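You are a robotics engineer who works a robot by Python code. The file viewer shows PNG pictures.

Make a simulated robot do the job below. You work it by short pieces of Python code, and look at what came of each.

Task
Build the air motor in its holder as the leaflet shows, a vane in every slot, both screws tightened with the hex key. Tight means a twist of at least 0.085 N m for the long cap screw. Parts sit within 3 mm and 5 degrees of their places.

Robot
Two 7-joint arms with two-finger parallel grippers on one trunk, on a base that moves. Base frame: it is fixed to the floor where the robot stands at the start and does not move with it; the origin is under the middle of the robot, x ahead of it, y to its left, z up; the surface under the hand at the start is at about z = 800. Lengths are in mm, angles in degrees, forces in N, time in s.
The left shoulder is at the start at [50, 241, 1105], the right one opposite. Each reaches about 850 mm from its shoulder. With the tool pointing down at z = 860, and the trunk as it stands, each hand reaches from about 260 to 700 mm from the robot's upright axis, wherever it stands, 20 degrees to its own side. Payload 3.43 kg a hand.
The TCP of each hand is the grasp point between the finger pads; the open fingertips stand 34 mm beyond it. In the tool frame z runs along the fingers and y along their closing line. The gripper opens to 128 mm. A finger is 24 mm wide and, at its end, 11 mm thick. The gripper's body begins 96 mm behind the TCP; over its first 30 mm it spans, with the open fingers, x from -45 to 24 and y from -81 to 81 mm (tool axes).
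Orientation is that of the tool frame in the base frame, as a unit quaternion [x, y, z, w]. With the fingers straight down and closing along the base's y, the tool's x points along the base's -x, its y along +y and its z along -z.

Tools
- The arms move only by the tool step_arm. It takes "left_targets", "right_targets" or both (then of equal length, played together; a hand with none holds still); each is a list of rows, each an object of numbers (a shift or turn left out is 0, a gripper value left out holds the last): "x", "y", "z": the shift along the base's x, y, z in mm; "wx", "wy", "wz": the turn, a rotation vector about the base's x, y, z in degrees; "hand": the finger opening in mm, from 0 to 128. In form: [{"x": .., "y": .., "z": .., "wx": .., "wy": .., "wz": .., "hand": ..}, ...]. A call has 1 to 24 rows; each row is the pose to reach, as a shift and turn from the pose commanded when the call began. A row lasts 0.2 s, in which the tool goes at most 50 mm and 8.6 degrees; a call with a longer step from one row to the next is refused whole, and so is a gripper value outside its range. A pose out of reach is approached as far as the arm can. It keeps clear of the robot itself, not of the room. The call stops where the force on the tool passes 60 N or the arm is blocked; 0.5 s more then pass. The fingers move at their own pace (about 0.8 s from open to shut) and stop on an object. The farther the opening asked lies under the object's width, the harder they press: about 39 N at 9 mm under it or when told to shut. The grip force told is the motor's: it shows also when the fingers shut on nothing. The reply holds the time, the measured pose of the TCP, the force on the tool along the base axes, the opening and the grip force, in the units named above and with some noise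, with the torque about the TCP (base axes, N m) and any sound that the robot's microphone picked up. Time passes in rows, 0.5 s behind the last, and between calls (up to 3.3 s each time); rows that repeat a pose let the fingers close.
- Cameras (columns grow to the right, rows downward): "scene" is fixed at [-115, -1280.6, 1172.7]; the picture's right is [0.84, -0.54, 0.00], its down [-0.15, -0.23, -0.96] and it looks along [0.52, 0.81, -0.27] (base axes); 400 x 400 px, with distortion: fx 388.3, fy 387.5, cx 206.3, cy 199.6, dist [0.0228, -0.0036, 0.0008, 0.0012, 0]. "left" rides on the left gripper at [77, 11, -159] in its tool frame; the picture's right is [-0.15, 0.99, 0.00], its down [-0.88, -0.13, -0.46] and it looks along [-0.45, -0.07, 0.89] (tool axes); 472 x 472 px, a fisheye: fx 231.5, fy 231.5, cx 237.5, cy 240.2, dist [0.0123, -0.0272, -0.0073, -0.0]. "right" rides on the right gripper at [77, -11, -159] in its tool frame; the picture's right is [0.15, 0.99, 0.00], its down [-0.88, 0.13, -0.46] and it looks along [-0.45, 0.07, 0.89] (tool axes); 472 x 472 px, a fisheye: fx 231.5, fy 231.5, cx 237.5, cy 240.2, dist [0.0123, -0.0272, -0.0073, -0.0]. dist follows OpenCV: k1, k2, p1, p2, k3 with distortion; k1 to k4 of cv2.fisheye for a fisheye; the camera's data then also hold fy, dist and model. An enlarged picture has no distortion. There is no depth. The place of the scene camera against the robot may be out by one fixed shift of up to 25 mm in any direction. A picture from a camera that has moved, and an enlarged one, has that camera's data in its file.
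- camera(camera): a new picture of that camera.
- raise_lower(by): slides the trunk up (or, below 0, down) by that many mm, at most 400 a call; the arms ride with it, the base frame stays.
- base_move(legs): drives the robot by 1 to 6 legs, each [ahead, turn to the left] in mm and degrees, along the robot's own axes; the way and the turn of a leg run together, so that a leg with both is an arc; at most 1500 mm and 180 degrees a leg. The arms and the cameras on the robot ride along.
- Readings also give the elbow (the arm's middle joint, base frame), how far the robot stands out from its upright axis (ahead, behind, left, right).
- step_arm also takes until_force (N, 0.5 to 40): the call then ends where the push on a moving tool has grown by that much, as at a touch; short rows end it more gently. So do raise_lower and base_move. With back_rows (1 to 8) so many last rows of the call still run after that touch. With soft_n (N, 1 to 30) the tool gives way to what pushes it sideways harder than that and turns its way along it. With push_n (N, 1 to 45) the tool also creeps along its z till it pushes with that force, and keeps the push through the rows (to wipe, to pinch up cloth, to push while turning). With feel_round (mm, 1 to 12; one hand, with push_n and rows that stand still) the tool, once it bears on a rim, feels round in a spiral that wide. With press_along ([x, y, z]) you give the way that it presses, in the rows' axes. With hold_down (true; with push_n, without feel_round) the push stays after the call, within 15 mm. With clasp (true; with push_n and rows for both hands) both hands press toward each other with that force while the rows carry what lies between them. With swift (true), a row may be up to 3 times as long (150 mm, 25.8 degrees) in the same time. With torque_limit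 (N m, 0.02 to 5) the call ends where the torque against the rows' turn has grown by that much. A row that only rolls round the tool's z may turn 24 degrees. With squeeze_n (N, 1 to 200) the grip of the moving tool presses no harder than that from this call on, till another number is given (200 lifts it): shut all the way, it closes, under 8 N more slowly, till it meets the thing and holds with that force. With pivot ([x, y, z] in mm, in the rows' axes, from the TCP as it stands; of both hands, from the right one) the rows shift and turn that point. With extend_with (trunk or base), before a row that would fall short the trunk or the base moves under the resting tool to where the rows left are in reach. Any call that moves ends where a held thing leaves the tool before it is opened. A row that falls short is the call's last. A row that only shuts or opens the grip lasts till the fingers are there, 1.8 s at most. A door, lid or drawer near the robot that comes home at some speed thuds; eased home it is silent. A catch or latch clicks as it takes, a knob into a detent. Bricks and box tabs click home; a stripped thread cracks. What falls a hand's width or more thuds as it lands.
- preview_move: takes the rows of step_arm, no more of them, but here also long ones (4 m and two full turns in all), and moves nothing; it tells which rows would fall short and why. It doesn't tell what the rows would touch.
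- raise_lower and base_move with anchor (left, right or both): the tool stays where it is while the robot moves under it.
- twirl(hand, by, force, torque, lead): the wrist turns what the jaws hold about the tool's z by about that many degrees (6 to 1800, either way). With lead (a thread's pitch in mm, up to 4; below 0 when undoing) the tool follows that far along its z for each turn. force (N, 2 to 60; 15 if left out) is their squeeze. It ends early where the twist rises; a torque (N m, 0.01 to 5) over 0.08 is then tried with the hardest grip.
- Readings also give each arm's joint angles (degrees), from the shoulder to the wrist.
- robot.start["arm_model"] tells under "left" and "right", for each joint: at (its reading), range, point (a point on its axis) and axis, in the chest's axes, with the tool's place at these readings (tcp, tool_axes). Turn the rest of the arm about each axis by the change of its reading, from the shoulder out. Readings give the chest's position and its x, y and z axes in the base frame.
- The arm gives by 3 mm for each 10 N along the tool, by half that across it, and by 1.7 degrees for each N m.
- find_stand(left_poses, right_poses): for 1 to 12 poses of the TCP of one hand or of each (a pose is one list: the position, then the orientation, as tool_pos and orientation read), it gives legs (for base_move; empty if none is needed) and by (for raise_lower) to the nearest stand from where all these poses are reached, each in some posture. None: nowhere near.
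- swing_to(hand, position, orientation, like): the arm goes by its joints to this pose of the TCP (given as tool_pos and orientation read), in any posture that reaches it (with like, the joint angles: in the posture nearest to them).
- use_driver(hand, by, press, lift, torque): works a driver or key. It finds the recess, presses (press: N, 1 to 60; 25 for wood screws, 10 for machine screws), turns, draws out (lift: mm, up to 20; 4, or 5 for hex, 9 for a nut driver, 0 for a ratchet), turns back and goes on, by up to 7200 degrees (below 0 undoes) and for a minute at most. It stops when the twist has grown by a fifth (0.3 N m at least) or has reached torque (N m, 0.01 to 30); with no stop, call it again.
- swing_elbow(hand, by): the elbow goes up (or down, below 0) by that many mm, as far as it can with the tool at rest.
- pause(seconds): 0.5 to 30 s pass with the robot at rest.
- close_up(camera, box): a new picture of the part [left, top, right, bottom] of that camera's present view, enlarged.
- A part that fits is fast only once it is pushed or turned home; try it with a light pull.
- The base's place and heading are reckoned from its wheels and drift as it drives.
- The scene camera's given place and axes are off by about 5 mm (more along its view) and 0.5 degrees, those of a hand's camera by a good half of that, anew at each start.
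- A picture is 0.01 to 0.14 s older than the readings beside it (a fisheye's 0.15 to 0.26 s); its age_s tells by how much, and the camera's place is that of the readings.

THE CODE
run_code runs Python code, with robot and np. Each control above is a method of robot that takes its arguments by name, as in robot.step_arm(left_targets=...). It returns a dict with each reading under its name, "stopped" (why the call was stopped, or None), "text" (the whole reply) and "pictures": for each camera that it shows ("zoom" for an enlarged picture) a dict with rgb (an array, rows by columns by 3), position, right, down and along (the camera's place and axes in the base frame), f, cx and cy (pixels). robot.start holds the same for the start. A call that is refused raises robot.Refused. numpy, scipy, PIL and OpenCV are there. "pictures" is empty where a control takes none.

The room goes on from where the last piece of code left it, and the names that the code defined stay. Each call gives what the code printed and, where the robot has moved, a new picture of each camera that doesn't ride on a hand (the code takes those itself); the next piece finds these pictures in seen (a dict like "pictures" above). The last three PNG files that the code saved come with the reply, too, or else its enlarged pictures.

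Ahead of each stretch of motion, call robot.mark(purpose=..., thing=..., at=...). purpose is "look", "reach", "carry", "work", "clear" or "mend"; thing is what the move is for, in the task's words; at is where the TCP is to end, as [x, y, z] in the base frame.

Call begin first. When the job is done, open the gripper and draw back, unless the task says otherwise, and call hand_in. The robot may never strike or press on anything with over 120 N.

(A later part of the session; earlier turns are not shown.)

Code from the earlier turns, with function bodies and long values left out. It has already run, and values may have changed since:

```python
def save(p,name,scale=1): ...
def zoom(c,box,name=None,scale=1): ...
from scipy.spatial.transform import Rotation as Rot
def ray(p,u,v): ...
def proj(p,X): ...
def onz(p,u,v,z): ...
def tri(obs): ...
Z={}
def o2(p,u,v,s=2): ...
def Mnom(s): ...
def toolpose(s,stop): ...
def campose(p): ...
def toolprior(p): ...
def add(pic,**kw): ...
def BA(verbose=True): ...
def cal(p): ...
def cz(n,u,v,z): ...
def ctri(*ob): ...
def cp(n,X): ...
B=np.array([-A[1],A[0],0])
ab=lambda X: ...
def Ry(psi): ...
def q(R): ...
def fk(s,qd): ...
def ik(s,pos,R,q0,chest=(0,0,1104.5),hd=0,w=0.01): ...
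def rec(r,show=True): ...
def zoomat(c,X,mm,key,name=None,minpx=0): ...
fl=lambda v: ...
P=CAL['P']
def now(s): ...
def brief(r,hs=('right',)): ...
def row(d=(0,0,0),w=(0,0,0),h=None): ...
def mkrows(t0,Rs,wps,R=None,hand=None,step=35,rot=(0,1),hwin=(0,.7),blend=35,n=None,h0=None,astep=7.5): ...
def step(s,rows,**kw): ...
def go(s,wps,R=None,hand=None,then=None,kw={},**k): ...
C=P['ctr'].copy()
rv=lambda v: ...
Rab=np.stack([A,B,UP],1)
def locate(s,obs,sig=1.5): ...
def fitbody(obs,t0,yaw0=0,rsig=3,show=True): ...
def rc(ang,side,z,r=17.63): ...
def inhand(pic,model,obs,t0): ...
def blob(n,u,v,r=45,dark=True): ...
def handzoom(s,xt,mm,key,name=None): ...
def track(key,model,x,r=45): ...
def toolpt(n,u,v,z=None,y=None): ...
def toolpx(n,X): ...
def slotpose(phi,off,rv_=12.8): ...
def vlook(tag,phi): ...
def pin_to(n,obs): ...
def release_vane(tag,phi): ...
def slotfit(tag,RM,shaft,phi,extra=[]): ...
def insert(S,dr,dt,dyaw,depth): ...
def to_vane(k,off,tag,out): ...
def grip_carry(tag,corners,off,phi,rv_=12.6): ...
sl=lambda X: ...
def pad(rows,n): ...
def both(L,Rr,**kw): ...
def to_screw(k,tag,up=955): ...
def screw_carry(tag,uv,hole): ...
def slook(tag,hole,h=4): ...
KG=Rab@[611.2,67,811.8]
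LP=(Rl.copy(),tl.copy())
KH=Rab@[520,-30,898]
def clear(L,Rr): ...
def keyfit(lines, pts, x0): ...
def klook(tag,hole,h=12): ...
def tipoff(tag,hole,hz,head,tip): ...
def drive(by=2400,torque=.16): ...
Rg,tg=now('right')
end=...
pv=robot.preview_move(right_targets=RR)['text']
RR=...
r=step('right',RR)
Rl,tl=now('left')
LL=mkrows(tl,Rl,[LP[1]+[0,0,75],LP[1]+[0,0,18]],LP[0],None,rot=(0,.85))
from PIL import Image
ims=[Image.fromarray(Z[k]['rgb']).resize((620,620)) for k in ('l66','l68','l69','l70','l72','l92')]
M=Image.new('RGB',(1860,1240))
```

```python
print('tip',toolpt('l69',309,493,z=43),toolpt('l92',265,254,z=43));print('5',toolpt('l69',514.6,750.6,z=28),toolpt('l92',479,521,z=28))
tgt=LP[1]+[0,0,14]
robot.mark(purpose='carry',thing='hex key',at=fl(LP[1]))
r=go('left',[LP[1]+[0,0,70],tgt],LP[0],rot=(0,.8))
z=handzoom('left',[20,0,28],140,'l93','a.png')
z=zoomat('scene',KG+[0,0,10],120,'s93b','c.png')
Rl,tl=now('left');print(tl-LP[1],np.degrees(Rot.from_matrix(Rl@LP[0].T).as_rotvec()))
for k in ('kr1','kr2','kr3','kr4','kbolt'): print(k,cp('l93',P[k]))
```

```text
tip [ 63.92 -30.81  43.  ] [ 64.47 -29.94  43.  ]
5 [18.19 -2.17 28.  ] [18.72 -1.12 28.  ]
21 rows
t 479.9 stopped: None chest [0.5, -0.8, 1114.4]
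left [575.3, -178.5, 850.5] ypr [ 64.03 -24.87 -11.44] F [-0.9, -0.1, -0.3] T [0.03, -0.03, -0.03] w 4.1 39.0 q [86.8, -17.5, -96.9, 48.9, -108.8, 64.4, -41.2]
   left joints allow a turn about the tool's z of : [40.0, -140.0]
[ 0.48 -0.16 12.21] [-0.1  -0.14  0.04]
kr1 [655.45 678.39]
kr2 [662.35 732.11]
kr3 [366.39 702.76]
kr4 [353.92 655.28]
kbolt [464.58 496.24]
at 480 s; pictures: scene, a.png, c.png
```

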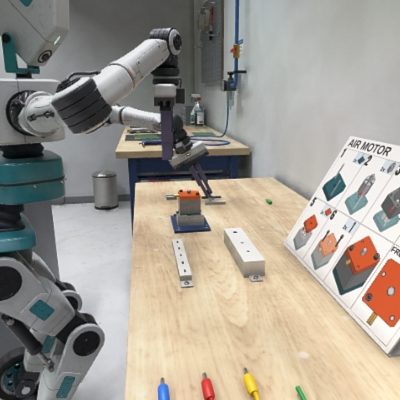

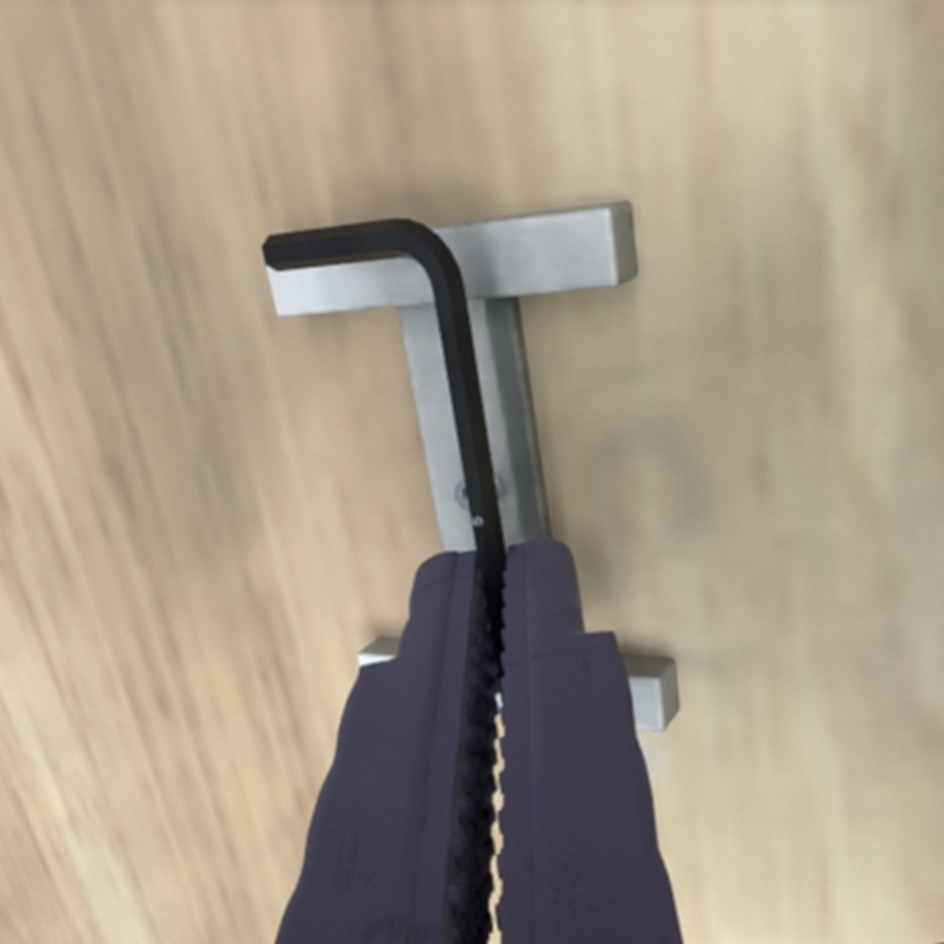

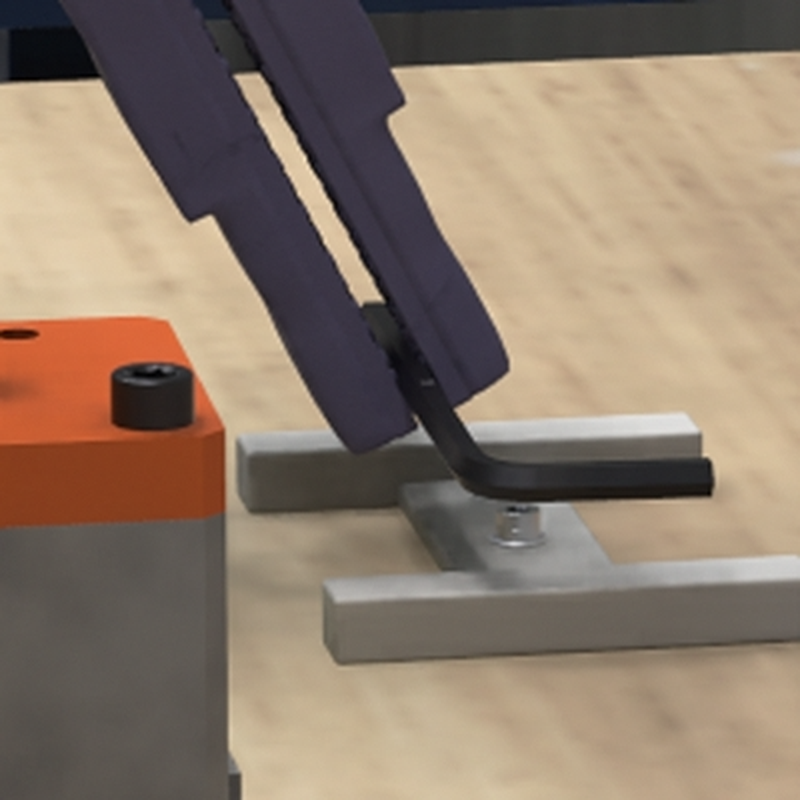

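```python
d=np.array([-0.3,0.3,0])
rows=[row(d*min(1,z_/8)+[0,0,-z_]) for z_ in (4,8,10.5,11.8,12.8,13.6,14.3)]
r=step('left',rows,until_force=2)
z=handzoom('left',[20,0,28],140,'l94','a.png')
z=zoomat('scene',KG+[0,0,5],110,'s94b','c.png')
Rl,tl=now('left');print(tl-LP[1])
```

```text
t 481.9 stopped: None chest [0.3, 0.4, 1115.7]
left [576.5, -179.2, 838.5] ypr [ 63.84 -25.05 -11.79] F [-0.1, 0.0, 2.4] T [-0.1, 0.0, 0.01] w 4.1 39.0 q [82.7, -17.4, -93.3, 48.4, -114.6, 65.1, -41.9]
   left joints allow a turn about the tool's z of : [40.0, 0.0]
[ 0.53 -0.93 -1.13]
at 482 s; pictures: scene, a.png, c.png
```

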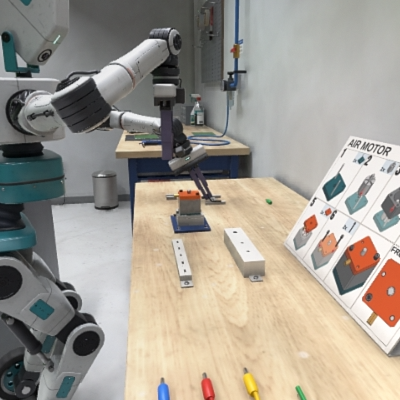

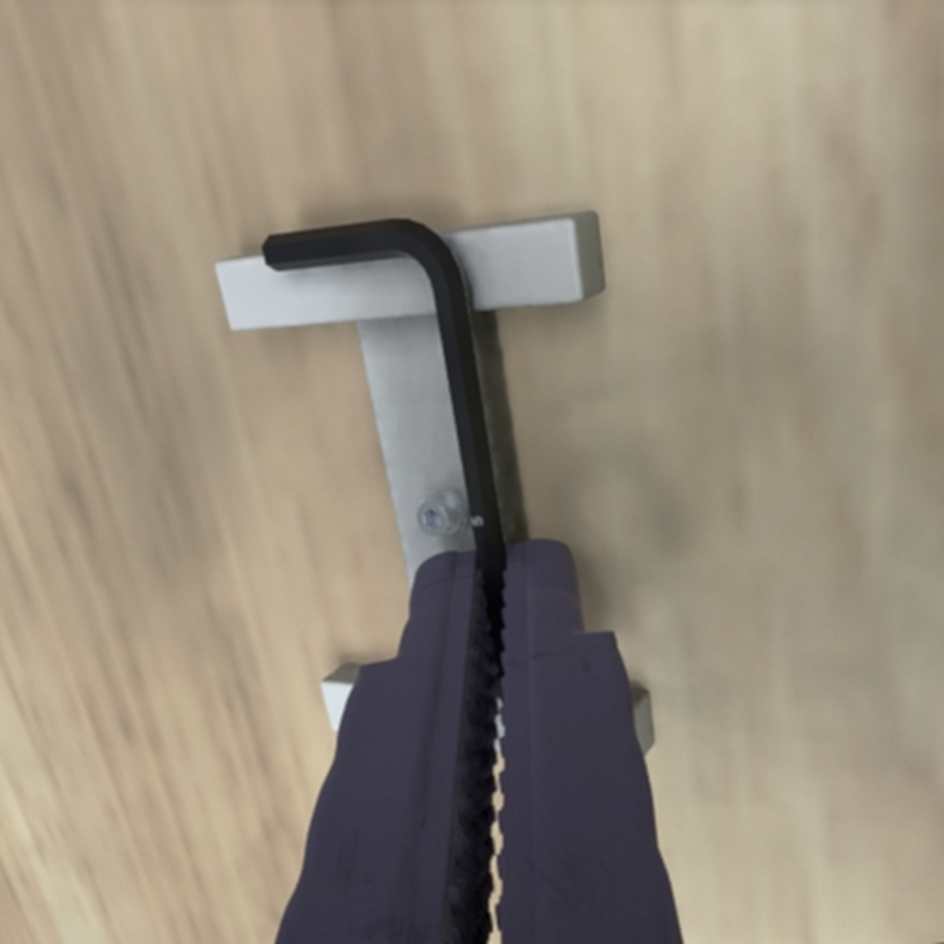

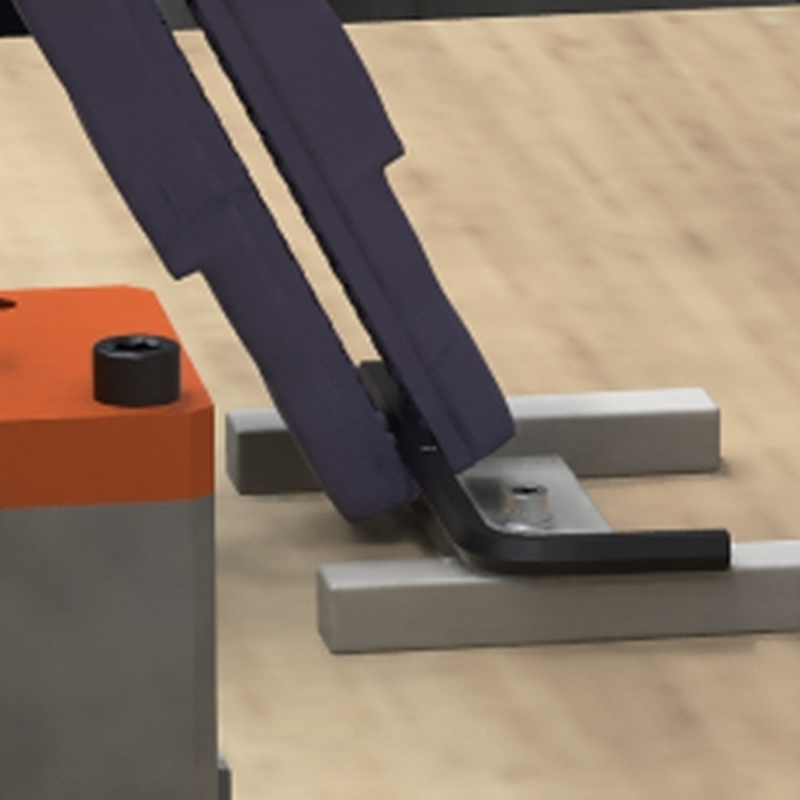

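```python
Rl,tl=now('left')
w1=tl-Rl[:,2]*45
end=np.array([470,-70,990.])
LL=[row(h=12),row(h=12)]+mkrows(tl,Rl,[w1,end],None,40,hwin=(.25,1),blend=20,step=30)
LL=LL[1:]
pv=robot.preview_move(left_targets=LL)['text'];print(len(LL),pv)
assert 'every row is in reach' in pv
robot.mark(purpose='clear',thing='hex key',at=fl(end))
r=step('left',LL)
print([l for l in r['text'].split('\n') if 'sound' in l.lower() or 'heard' in l.lower()])
z=zoomat('scene',KG+[0,0,5]-B*20,110,'s95b','a.png')
z=zoomat('scene',C+[0,0,20],130,'s95c','b.png')
z=zoomat('left',(KG+C)/2,420,'l95','c.png')
```

```text
11 every row is in reach
t 485.2 stopped: None chest [0.8, -0.1, 1113.3]
left [470.8, -70.3, 990.3] ypr [ 63.97 -24.94 -11.38] F [0.5, -0.2, 0.4] T [-0.03, -0.02, 0.0] w 40.2 0.0 q [97.3, 8.8, -81.9, 98.9, -106.5, 87.4, -23.6]
   left joints allow a turn about the tool's z of : [150.0, -210.0]
[]
at 485 s; pictures: scene, a.png, b.png, c.png
```

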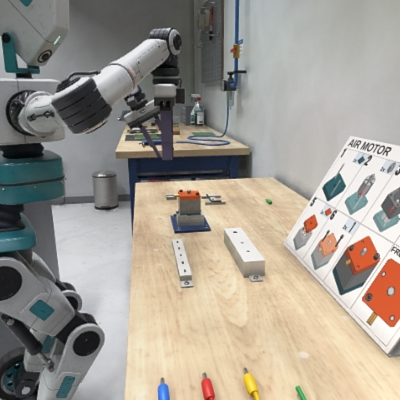

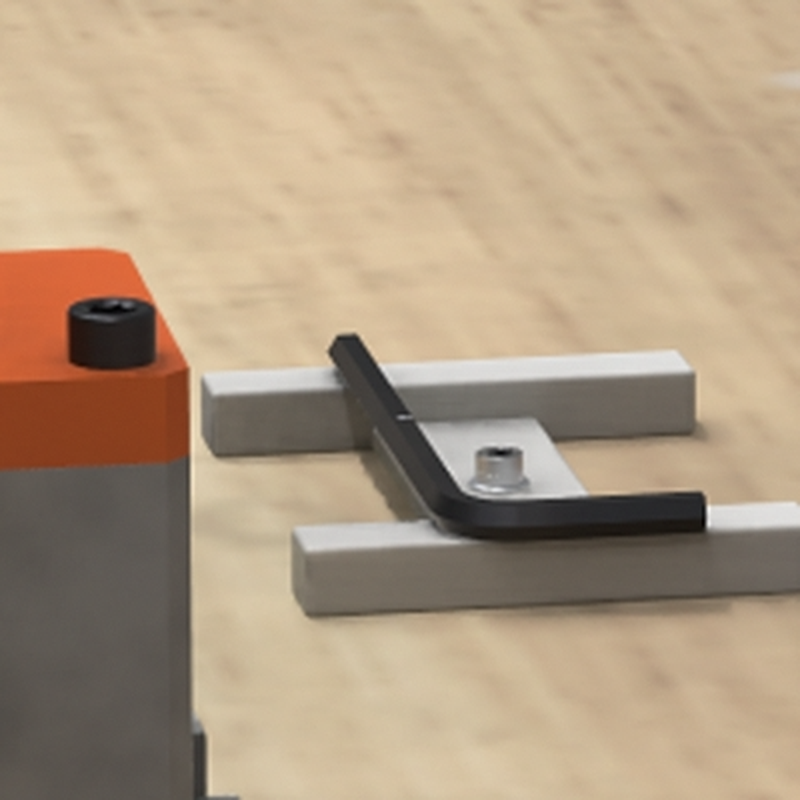

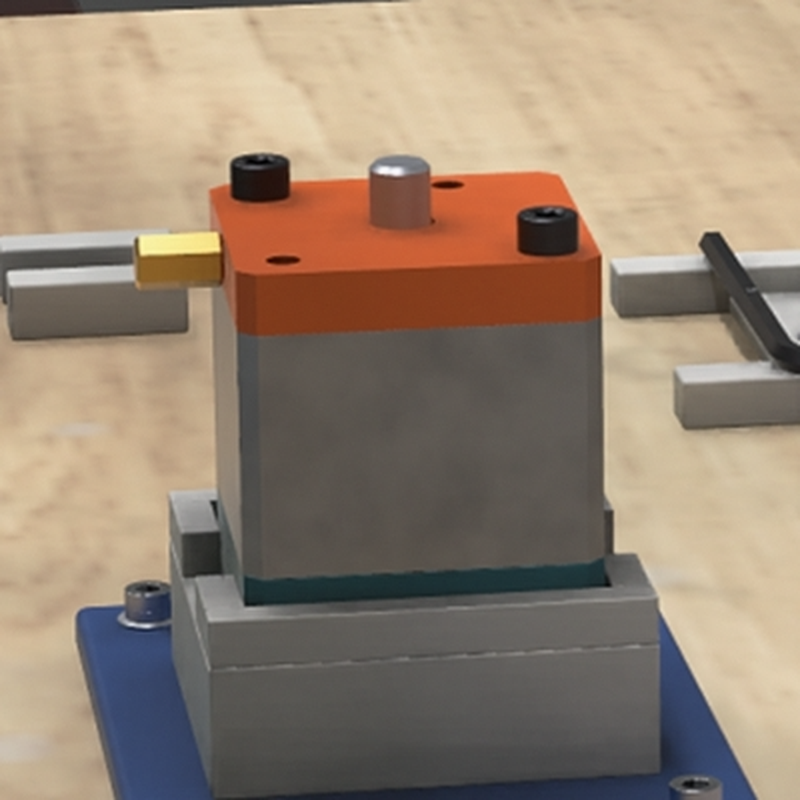

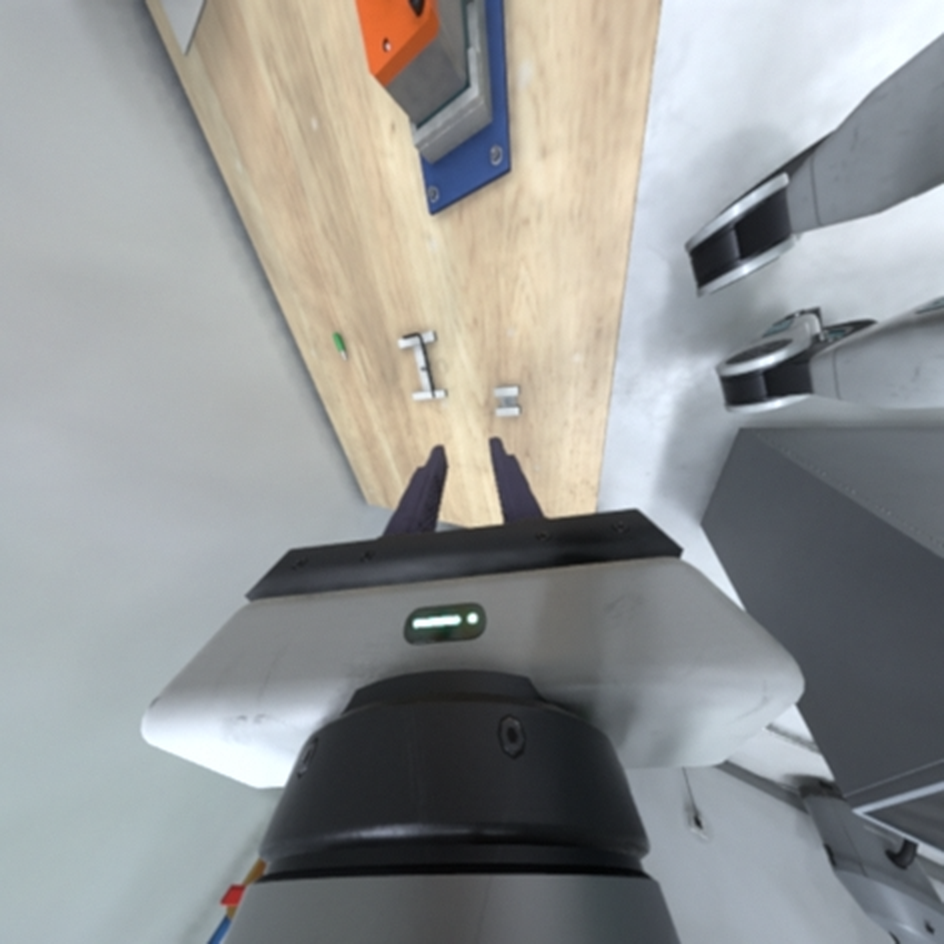

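```python
p0=robot.start['pictures']['scene']['rgb'];p1=robot.camera(camera='scene')['pictures']['scene']['rgb']
M=Image.new('RGB',(1800,900))
M.paste(Image.fromarray(p0).crop((100,100,400,400)).resize((900,900),Image.LANCZOS),(0,0));M.paste(Image.fromarray(p1).crop((100,100,400,400)).resize((900,900),Image.LANCZOS),(900,0));M.save('a.png')
z=zoomat('right',C+[0,0,35],130,'r95','b.png')
z=zoom('scene',[280,190,400,360],'c.png',2)
```

```text
at 485 s; pictures: a.png, b.png, c.png
```

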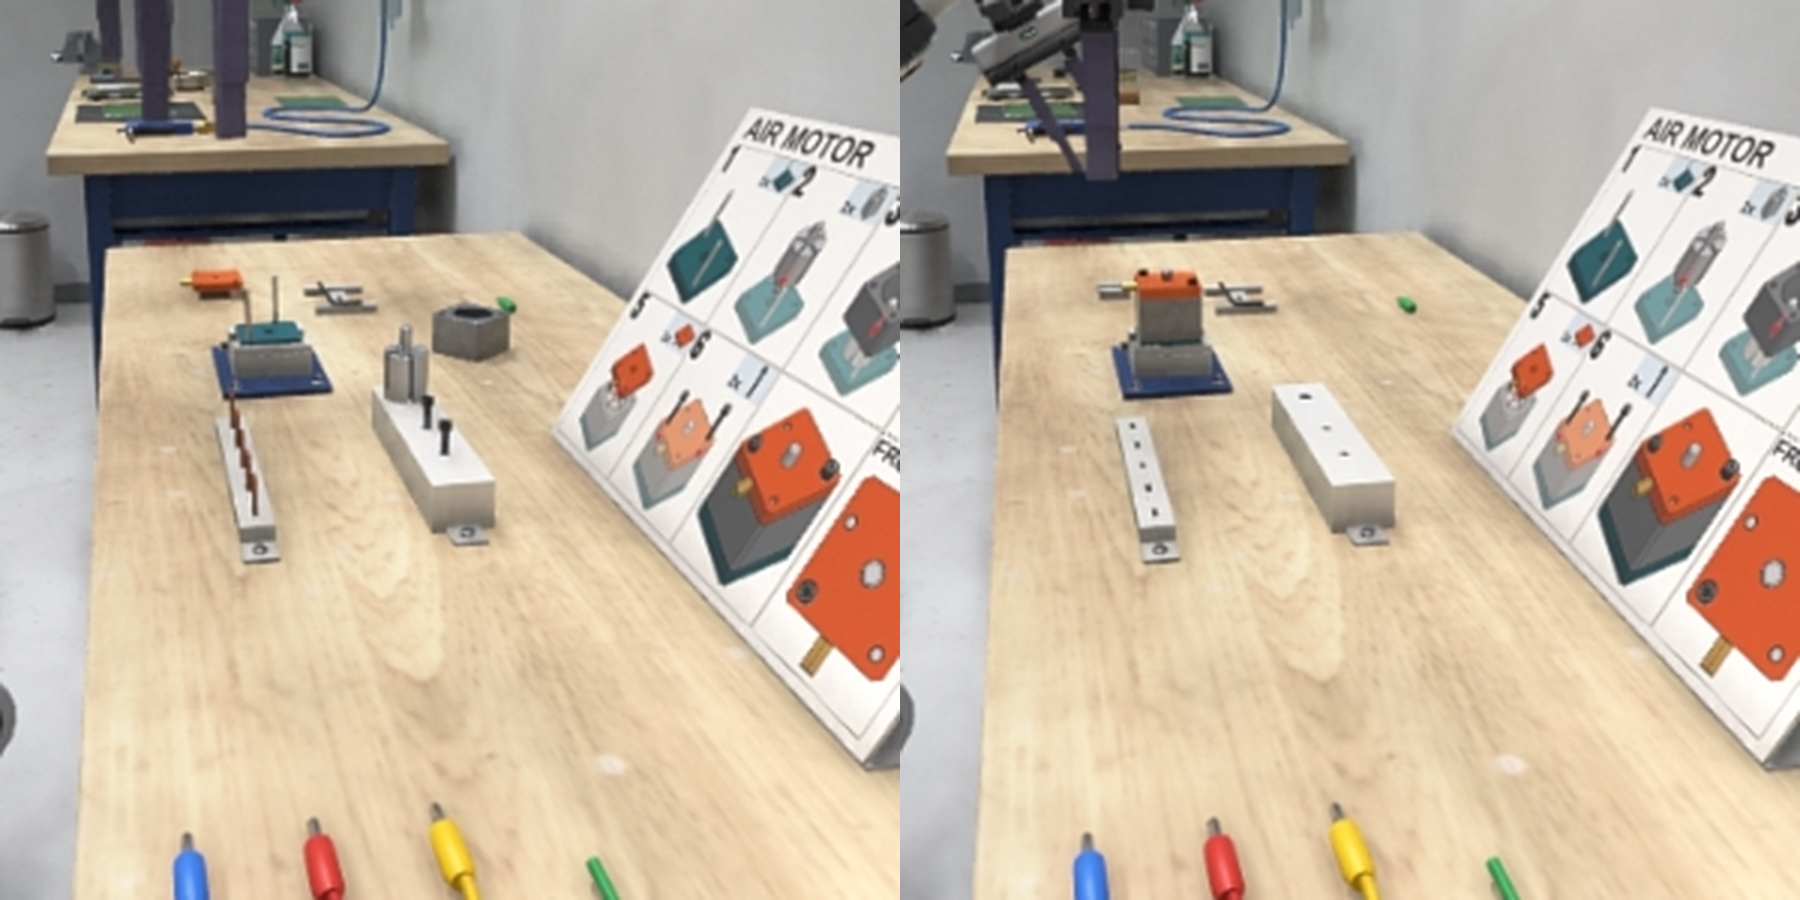

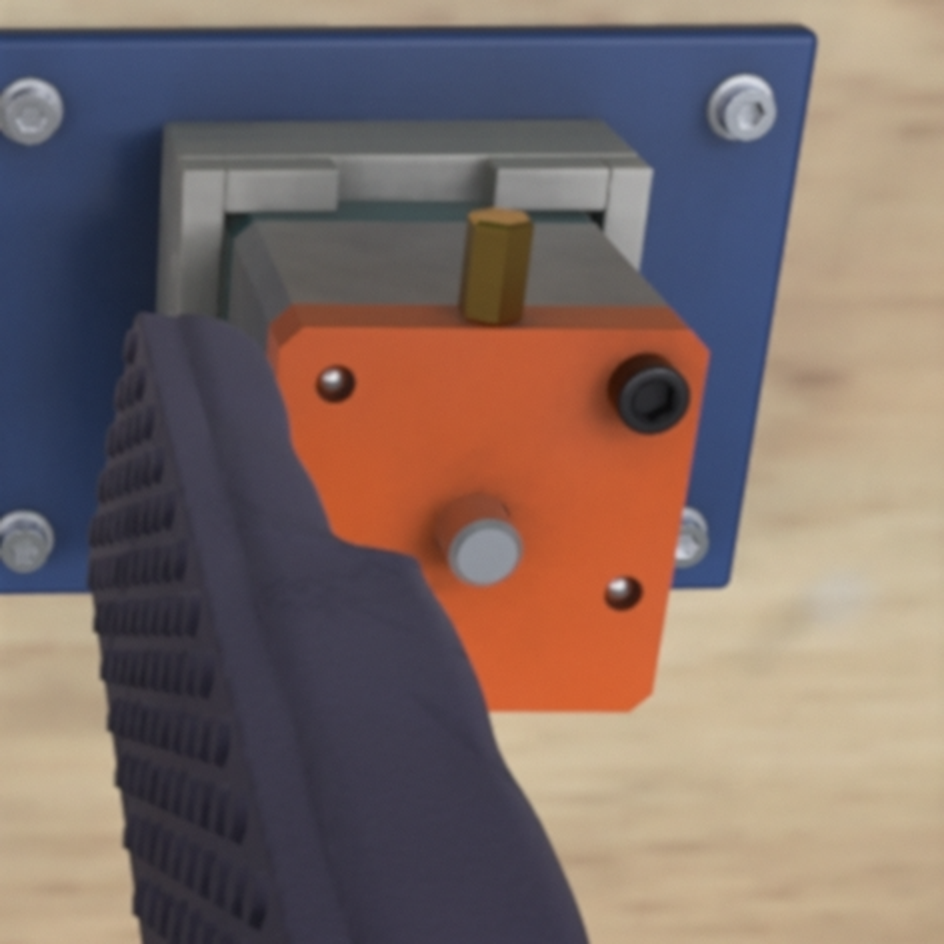

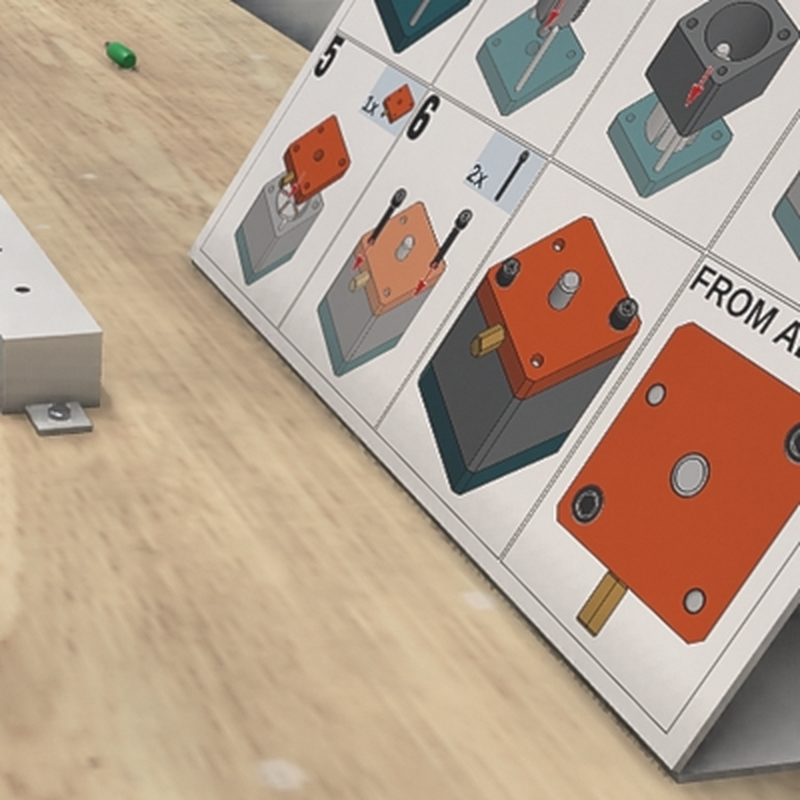

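Request:
hand_in()

```text
Handed in.
```

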